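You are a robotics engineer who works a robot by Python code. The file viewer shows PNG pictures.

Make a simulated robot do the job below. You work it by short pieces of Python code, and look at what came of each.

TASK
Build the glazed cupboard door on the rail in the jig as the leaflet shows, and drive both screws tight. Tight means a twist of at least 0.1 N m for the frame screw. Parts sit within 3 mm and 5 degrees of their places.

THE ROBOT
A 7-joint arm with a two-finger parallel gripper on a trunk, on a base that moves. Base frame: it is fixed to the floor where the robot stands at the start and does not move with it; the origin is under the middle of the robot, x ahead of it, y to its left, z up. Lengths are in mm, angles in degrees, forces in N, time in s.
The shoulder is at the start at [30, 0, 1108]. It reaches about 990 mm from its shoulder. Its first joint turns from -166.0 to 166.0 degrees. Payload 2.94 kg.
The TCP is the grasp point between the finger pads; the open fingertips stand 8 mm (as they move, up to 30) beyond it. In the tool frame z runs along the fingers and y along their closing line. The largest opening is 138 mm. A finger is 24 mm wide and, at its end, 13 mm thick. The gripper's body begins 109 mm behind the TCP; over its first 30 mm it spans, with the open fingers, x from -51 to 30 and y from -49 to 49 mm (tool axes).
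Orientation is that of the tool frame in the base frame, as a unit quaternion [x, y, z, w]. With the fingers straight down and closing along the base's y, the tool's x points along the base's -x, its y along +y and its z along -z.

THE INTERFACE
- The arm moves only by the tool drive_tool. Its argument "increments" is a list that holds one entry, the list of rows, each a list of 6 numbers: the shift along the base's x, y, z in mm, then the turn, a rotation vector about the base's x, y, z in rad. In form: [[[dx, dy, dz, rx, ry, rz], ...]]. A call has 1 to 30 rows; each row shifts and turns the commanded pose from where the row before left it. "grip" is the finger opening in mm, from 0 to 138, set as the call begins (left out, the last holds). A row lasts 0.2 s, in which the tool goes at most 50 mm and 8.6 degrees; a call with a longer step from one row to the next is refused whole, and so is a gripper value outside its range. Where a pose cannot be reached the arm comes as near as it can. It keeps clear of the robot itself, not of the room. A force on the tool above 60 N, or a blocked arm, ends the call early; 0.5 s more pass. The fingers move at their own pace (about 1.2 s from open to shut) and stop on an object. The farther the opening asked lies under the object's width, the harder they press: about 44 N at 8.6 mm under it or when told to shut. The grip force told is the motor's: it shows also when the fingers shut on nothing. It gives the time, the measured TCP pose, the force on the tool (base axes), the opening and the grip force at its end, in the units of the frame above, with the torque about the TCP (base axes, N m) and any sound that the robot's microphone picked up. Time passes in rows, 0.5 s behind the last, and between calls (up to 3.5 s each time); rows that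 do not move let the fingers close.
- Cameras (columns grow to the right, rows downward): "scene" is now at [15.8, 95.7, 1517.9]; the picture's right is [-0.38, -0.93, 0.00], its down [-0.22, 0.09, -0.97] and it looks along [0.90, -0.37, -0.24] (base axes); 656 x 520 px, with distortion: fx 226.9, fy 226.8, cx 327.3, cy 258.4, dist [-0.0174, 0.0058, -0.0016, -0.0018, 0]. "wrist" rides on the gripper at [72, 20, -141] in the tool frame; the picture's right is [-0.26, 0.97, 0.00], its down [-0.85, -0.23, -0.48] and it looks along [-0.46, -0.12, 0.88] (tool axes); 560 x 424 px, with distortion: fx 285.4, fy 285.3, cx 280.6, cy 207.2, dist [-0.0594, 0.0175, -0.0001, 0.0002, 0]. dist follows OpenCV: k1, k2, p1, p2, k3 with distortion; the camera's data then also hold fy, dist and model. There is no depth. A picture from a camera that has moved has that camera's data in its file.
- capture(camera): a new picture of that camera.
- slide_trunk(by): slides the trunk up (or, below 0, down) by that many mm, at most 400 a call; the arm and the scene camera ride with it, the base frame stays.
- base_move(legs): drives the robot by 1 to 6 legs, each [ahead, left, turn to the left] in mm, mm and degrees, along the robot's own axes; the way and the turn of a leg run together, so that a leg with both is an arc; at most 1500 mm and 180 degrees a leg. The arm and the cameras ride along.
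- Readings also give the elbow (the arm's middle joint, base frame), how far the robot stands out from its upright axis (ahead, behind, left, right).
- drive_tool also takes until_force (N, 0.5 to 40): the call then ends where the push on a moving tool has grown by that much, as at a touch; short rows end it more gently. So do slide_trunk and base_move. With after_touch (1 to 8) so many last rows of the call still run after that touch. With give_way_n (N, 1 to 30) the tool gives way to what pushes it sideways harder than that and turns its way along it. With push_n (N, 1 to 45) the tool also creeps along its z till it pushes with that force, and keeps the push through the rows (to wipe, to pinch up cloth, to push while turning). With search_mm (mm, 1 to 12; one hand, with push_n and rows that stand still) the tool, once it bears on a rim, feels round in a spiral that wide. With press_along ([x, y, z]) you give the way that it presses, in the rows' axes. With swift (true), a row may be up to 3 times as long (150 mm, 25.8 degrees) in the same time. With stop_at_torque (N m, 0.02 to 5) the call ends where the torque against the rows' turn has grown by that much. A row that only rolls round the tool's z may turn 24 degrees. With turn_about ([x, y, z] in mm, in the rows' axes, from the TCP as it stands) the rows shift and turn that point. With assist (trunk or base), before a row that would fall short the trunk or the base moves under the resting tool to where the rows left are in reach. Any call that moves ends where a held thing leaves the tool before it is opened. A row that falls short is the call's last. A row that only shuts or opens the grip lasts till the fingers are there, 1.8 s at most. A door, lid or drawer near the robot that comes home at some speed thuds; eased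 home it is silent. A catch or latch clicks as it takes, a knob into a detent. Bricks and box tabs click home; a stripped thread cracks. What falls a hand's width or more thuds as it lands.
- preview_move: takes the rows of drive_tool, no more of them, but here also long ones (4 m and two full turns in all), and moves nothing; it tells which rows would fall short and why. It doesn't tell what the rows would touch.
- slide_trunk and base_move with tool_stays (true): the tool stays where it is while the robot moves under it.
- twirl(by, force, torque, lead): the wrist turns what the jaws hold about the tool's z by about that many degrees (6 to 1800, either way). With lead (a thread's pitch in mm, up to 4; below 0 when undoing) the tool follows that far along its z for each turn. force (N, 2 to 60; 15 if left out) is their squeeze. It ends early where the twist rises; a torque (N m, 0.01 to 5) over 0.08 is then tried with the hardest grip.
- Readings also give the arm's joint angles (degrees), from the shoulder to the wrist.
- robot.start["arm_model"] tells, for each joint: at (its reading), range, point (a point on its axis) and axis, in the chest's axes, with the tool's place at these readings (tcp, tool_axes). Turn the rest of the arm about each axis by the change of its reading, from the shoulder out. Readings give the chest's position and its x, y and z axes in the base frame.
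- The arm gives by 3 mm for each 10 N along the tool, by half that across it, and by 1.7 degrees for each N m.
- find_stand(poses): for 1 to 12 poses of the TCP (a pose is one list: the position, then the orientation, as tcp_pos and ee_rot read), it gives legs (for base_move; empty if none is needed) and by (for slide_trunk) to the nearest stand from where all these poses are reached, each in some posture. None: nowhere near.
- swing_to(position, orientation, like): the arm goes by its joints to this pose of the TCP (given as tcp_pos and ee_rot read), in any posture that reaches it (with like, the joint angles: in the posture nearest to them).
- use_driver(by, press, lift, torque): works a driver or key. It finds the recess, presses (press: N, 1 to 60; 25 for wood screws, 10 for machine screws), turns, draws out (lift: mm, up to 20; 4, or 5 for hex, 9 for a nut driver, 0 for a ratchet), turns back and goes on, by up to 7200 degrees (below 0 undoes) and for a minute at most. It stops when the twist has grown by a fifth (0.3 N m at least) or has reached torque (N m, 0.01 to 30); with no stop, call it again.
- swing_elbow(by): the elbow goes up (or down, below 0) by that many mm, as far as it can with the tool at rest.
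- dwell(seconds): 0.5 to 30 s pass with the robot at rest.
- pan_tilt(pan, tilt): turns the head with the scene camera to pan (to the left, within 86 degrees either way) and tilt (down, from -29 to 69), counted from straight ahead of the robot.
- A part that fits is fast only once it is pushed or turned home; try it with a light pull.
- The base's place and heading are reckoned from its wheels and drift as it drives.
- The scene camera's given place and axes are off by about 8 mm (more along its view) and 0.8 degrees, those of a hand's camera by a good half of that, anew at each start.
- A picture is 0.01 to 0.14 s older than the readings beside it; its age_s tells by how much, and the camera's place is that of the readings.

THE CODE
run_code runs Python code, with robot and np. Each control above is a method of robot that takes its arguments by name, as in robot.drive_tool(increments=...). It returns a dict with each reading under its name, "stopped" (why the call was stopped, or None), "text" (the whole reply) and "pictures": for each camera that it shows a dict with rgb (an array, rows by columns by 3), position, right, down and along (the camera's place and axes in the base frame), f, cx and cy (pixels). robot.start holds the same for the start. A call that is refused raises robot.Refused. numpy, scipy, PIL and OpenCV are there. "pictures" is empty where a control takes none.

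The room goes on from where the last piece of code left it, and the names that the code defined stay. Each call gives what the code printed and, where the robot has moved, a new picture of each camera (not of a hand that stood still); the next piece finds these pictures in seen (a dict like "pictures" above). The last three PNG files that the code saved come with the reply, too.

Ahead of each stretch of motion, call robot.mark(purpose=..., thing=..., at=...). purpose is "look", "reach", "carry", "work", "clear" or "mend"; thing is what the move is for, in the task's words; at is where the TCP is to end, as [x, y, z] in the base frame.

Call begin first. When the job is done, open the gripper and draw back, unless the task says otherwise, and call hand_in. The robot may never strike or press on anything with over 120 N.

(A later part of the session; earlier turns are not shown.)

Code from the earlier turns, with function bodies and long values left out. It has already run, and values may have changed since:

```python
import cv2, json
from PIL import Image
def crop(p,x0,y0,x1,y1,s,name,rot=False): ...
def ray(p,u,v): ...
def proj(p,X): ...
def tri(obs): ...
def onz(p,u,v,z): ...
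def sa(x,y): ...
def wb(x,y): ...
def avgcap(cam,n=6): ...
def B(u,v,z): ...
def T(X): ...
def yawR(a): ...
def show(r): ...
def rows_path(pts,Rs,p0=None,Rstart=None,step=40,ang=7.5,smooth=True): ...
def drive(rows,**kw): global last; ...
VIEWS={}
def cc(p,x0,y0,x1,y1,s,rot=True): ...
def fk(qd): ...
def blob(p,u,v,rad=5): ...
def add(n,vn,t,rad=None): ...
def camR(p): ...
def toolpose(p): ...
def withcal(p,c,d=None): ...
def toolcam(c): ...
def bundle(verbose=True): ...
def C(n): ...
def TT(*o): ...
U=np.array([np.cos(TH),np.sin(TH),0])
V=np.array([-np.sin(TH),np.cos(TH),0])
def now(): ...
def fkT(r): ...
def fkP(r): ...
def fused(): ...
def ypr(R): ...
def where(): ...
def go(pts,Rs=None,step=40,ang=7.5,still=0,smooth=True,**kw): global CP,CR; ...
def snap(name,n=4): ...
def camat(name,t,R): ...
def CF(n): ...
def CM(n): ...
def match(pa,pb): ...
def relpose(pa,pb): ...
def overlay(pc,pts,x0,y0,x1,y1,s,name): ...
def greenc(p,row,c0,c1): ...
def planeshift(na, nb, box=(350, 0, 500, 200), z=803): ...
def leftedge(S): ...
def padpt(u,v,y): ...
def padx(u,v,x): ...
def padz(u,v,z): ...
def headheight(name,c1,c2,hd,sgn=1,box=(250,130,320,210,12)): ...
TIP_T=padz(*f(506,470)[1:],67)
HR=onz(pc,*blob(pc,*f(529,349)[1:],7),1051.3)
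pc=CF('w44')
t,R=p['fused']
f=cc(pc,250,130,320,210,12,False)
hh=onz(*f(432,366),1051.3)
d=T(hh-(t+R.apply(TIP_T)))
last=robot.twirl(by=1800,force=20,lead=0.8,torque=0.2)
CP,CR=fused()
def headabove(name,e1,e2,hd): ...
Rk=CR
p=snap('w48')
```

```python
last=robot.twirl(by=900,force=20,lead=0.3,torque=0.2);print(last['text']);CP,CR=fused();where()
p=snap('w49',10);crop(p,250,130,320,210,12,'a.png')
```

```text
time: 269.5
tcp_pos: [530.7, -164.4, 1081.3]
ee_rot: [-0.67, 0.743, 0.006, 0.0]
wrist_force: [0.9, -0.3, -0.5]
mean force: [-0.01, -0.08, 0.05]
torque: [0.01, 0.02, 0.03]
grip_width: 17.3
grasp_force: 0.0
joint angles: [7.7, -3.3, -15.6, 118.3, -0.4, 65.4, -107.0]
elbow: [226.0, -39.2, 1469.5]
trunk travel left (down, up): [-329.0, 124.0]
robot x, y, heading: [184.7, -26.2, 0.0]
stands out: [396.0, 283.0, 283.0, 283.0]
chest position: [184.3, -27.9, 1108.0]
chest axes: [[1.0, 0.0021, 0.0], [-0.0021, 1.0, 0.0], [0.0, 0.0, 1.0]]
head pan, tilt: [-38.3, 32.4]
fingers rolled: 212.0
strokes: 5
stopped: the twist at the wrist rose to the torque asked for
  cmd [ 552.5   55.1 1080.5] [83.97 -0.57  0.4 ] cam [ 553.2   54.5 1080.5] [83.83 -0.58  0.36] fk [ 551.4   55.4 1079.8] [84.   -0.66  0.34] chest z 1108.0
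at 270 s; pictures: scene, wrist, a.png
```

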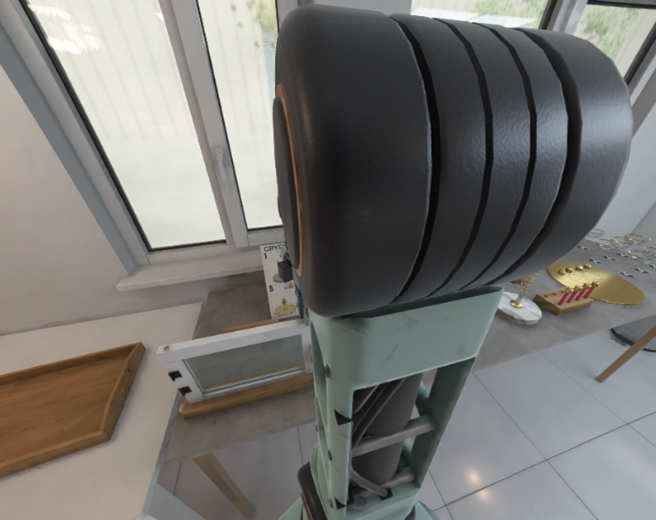

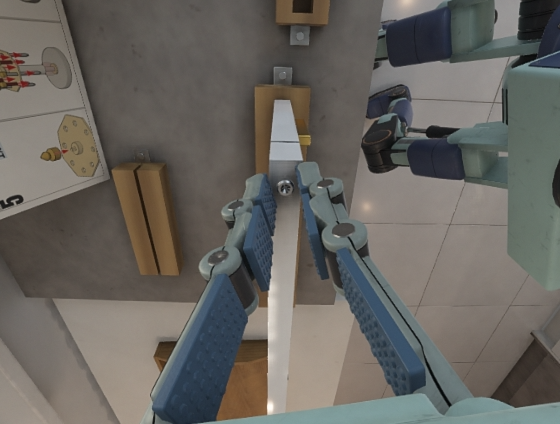

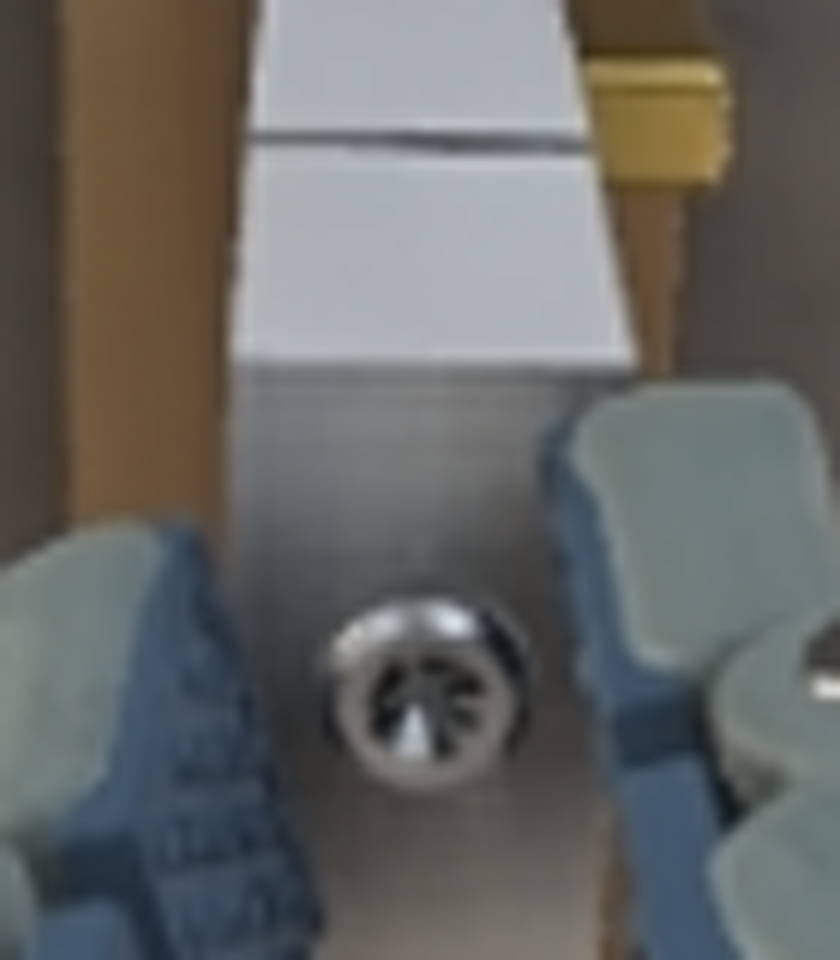

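```python
headheight('w49',(231,362),(638,368),(425,708),sgn=-1)
f=cc(CF('w43'),240,120,320,210,11,False);print('end to hole',T((onz(*f(231,282),1051.3)+onz(*f(315,555),1051.3))/2-HR))
pc=CF('w24');b=cc(pc,370,50,470,150,9,False);top=onz(*b(560,485),853.3)
def ring(c,r,n=40): return [c+r*np.array([np.cos(a),np.sin(a),0]) for a in np.linspace(0,2*np.pi,n)]
pc2=dict(pc);pc2['rgb']=np.clip((pc['rgb']/150.)**0.8*255,0,255).astype(np.uint8)
overlay(pc2,ring(top-[0,0,4],5.4),396,80,452,124,18,'a.png')
crop(pc2,396,80,452,124,18,'b.png')
pc=CF('w49');f=cc(pc,250,130,320,210,12,False);hole=(onz(*f(231,362),1051.3)+onz(*f(638,368),1051.3))/2+18*V
pc2=dict(pc);pc2['rgb']=np.clip((pc['rgb']/150.)**0.8*255,0,255).astype(np.uint8)
overlay(pc2,ring(hole,5.4),265,168,305,206,22,'c.png')
```

```text
w49 corners [ 562.3   39.7 1051.3] [ 542.3   39.5 1051.3] hole [ 552.3   57.4 1051.3] head [ 552.2   57.4 1053. ] above rail 1.7 in tool [-2.  -0.6 27.5]
end to hole [  0.2 -18.    0. ]
at 270 s; pictures: a.png, b.png, c.png
```

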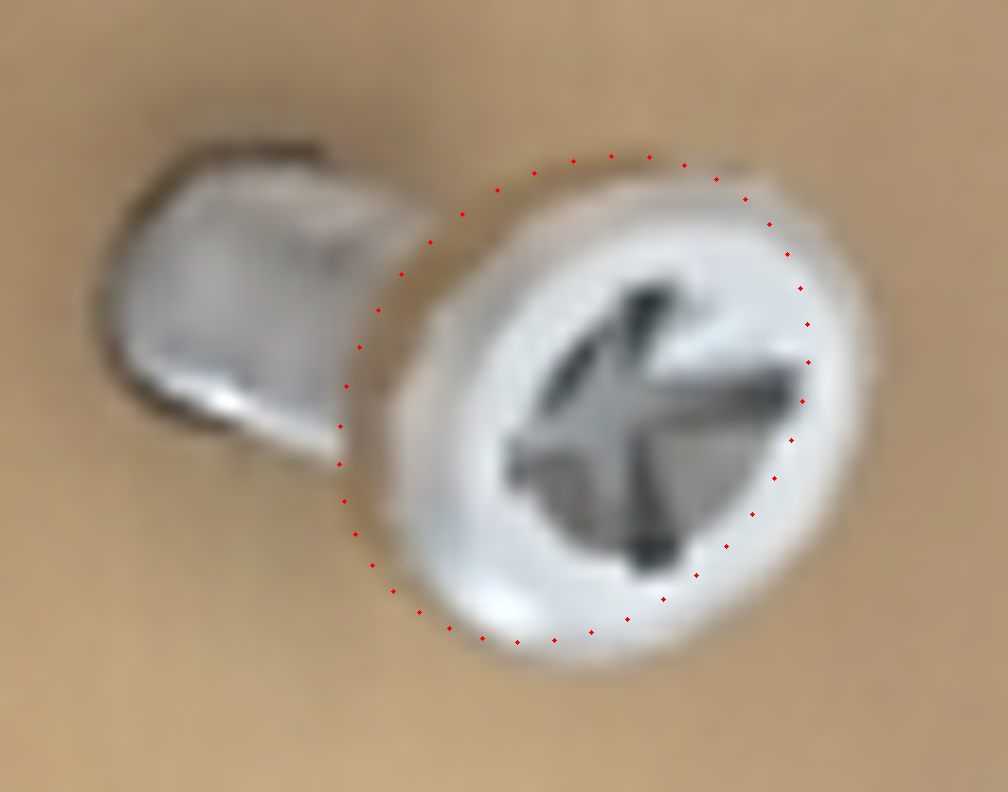

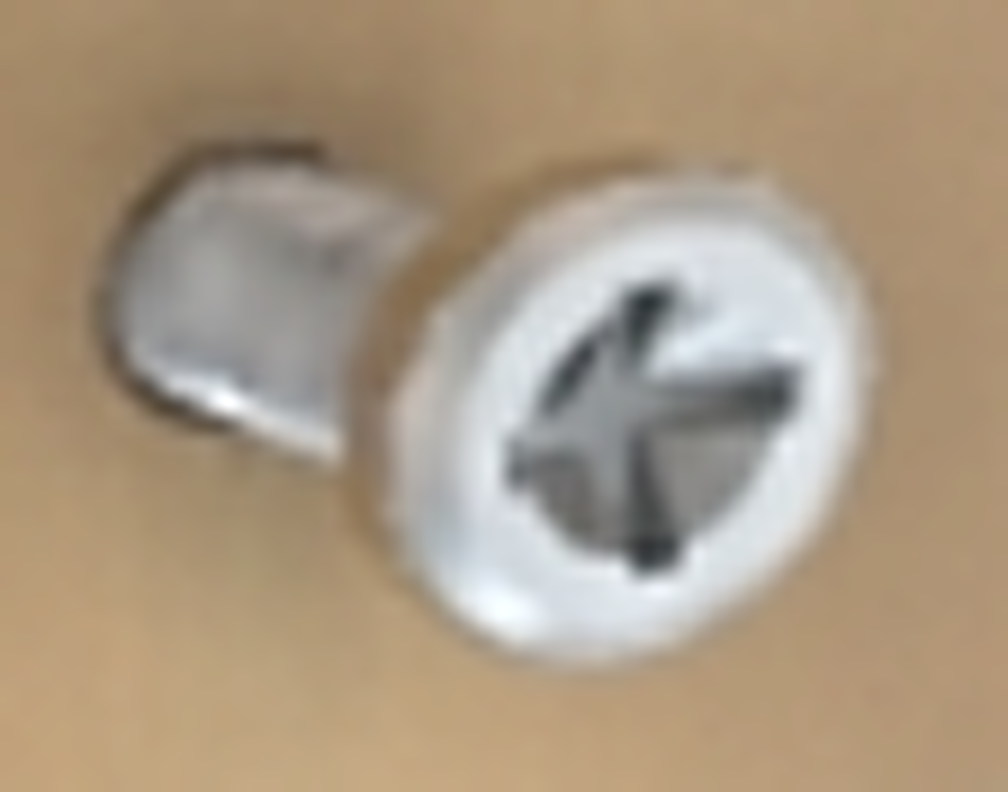

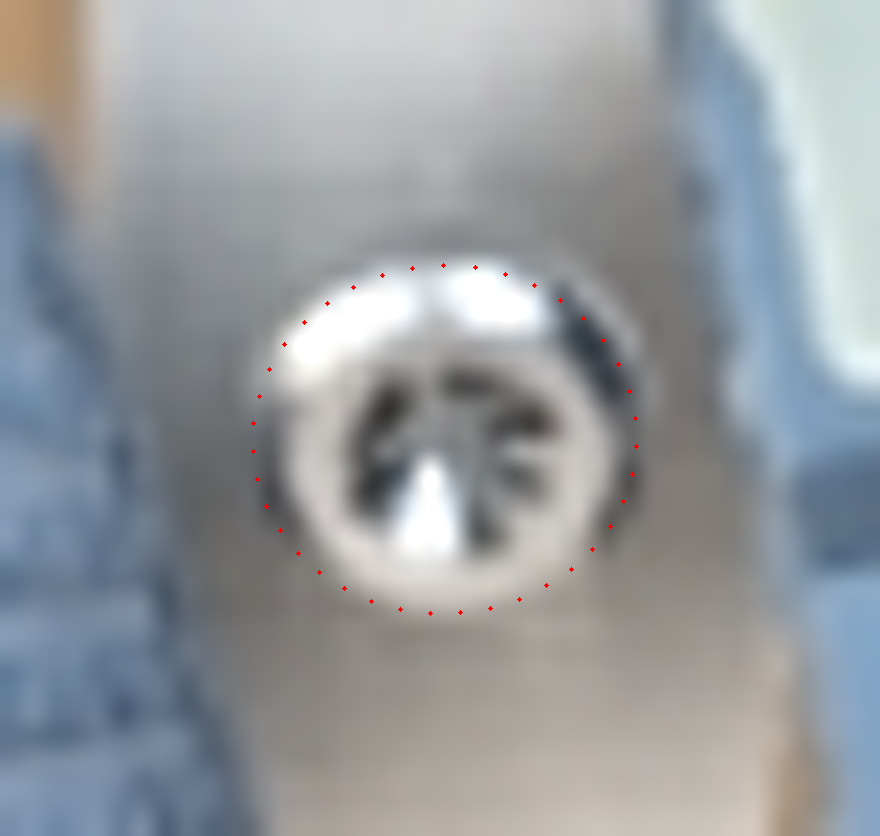

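```python
e=B(490,-120,1160)
robot.mark(purpose='clear',thing='glazed door',at=e.tolist())
Rk=CR
go([CP+[0,0,30]],[Rk],step=15,smooth=False)
p=snap('w50',8);crop(p,240,110,330,210,9,'c.png')
go([B(545,35,1140),e],[Rk,Rk],step=34,grip=100)
p=snap('w51',8);crop(p,220,120,380,400,4,'a.png',True)
S8=avgcap('scene',8);crop(S8,140,290,370,430,5,'b.png')
```

```text
t 270.4 stop None uvz [ 552.4   54.9 1110.2] ypr [84.   -0.55  0.27] F [-0.7  1.1  0.3] M [-0.01, 0.0, -0.01] w 17.3 gf 0.1 q [7.5, -4.8, -15.4, 114.7, -0.8, 70.3, -106.5]
{"joints allow a turn about the tool's z of": [280.0, -60.0]}
  cmd [ 552.5   55.1 1110.5] [83.97 -0.57  0.4 ] cam [ 554.9   54.1 1110.7] [83.93 -0.57  0.25] fk [ 552.1   55.7 1109.6] [84.04 -0.61  0.2 ] chest z 1108.0
t 272.3 stop None uvz [ 488.6 -120.9 1160. ] ypr [84.   -0.87  0.45] F [ 0.   0.  -0.6] M [0.03, 0.04, 0.0] w 99.6 gf 0.0 q [18.4, -9.1, -33.0, 109.3, -4.7, 79.4, -134.0]
{"joints allow a turn about the tool's z of": [310.0, -40.0]}
  cmd [ 490. -120. 1160.] [83.97 -0.57  0.4 ] cam [ 490.3 -120.9 1160.7] [83.98 -0.9   0.53] fk [ 488.  -120.7 1159.1] [83.99 -0.94  0.47] chest z 1108.0
at 272 s; pictures: scene, wrist, c.png, a.png, b.png
```

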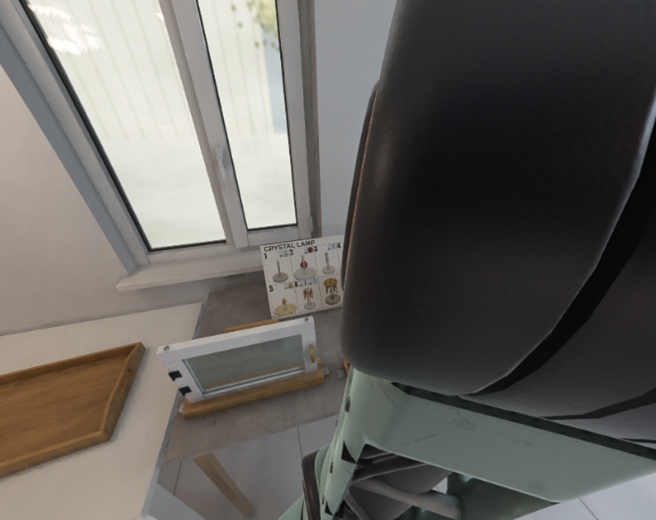

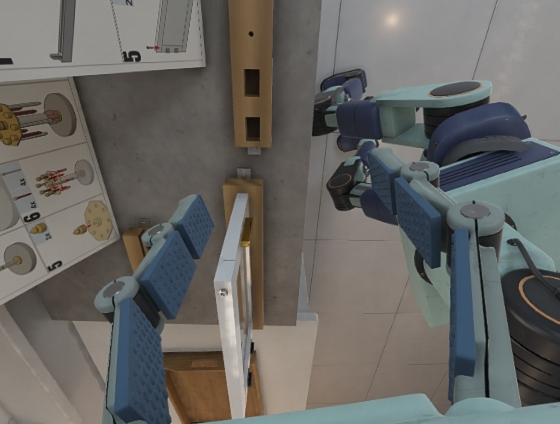

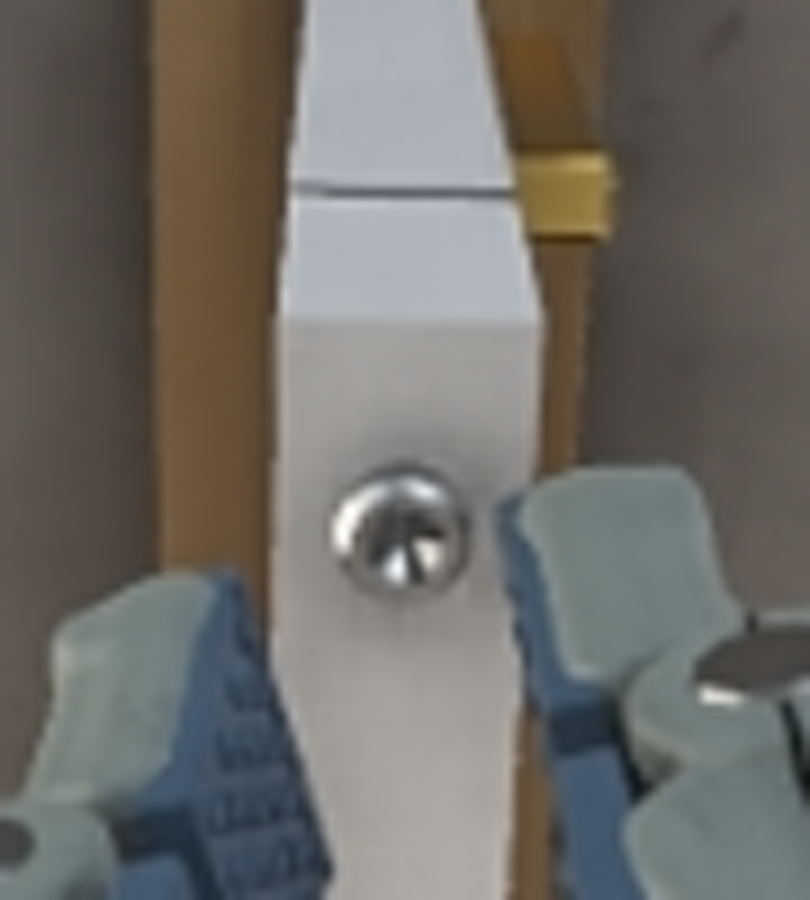

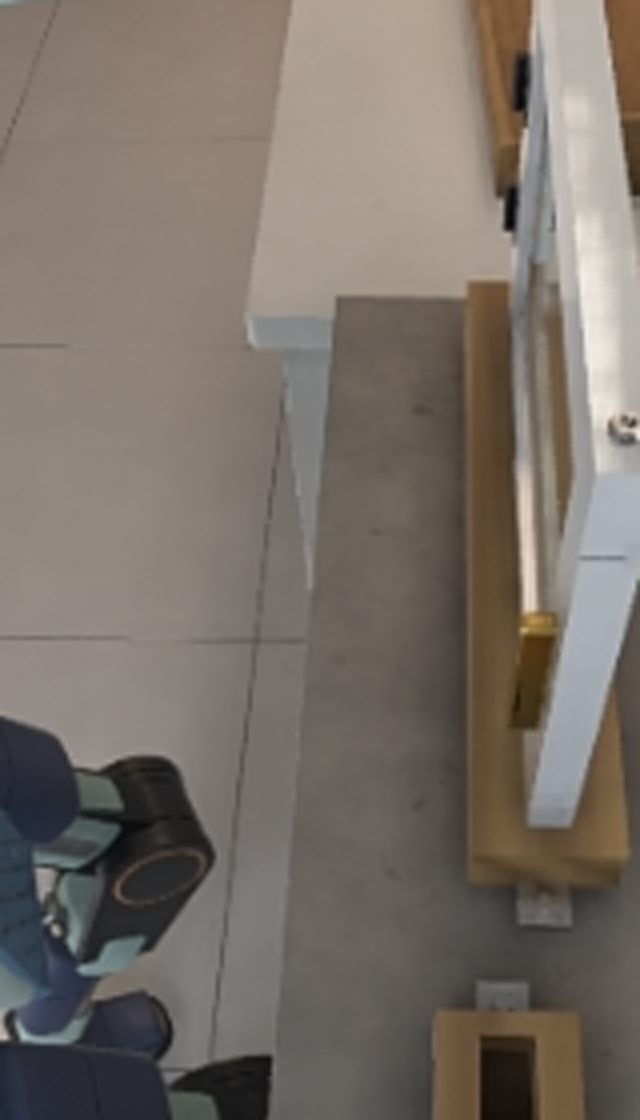

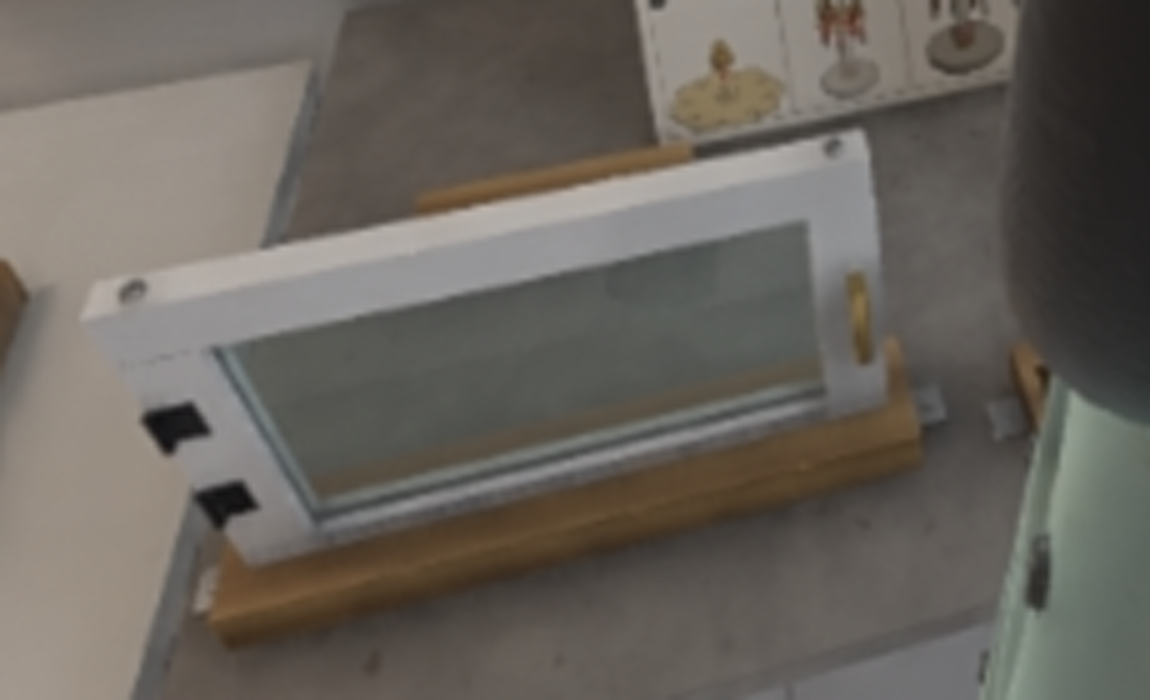

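```python
p=snap('w52',12);crop(p,200,250,250,310,15,'a.png',True)
S9=avgcap('scene',12)
a=cv2.resize(S9['rgb'][335:365,152:182],None,fx=16,fy=16,interpolation=cv2.INTER_CUBIC);b=cv2.resize(S9['rgb'][307:337,292:322],None,fx=16,fy=16,interpolation=cv2.INTER_CUBIC)
Image.fromarray(np.hstack([a,b])).save('b.png')
```

```text
at 272 s; pictures: a.png, b.png
```

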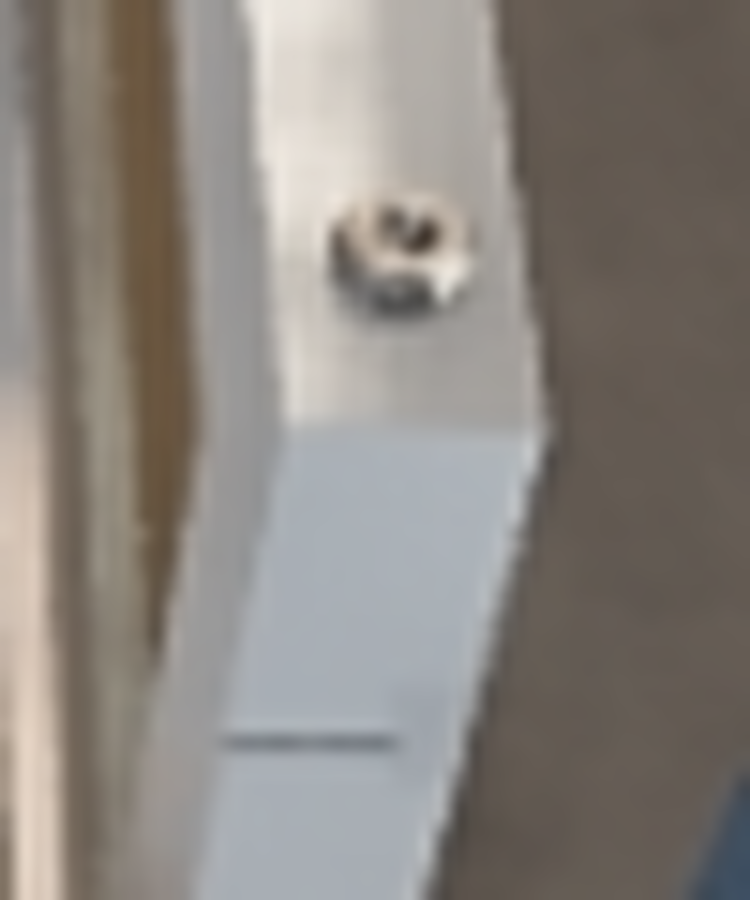

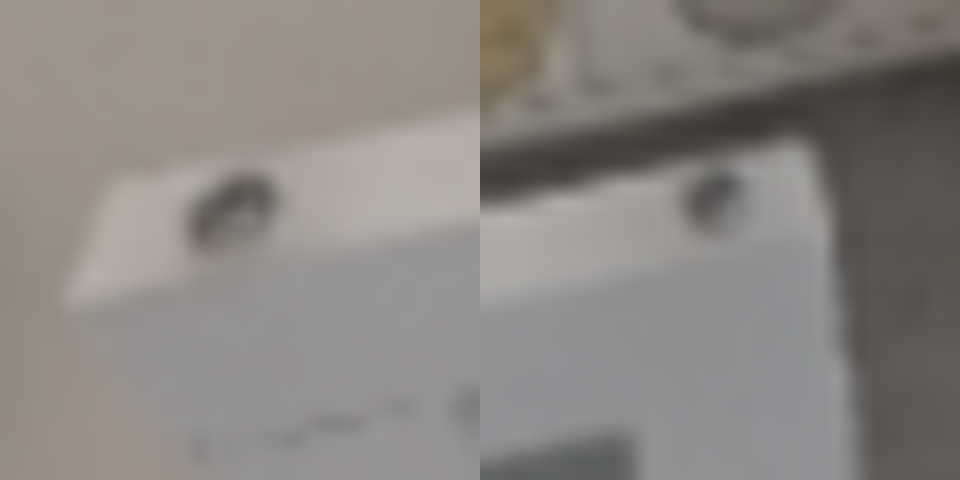

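Request:
hand_in()

```text
Handed in.
```

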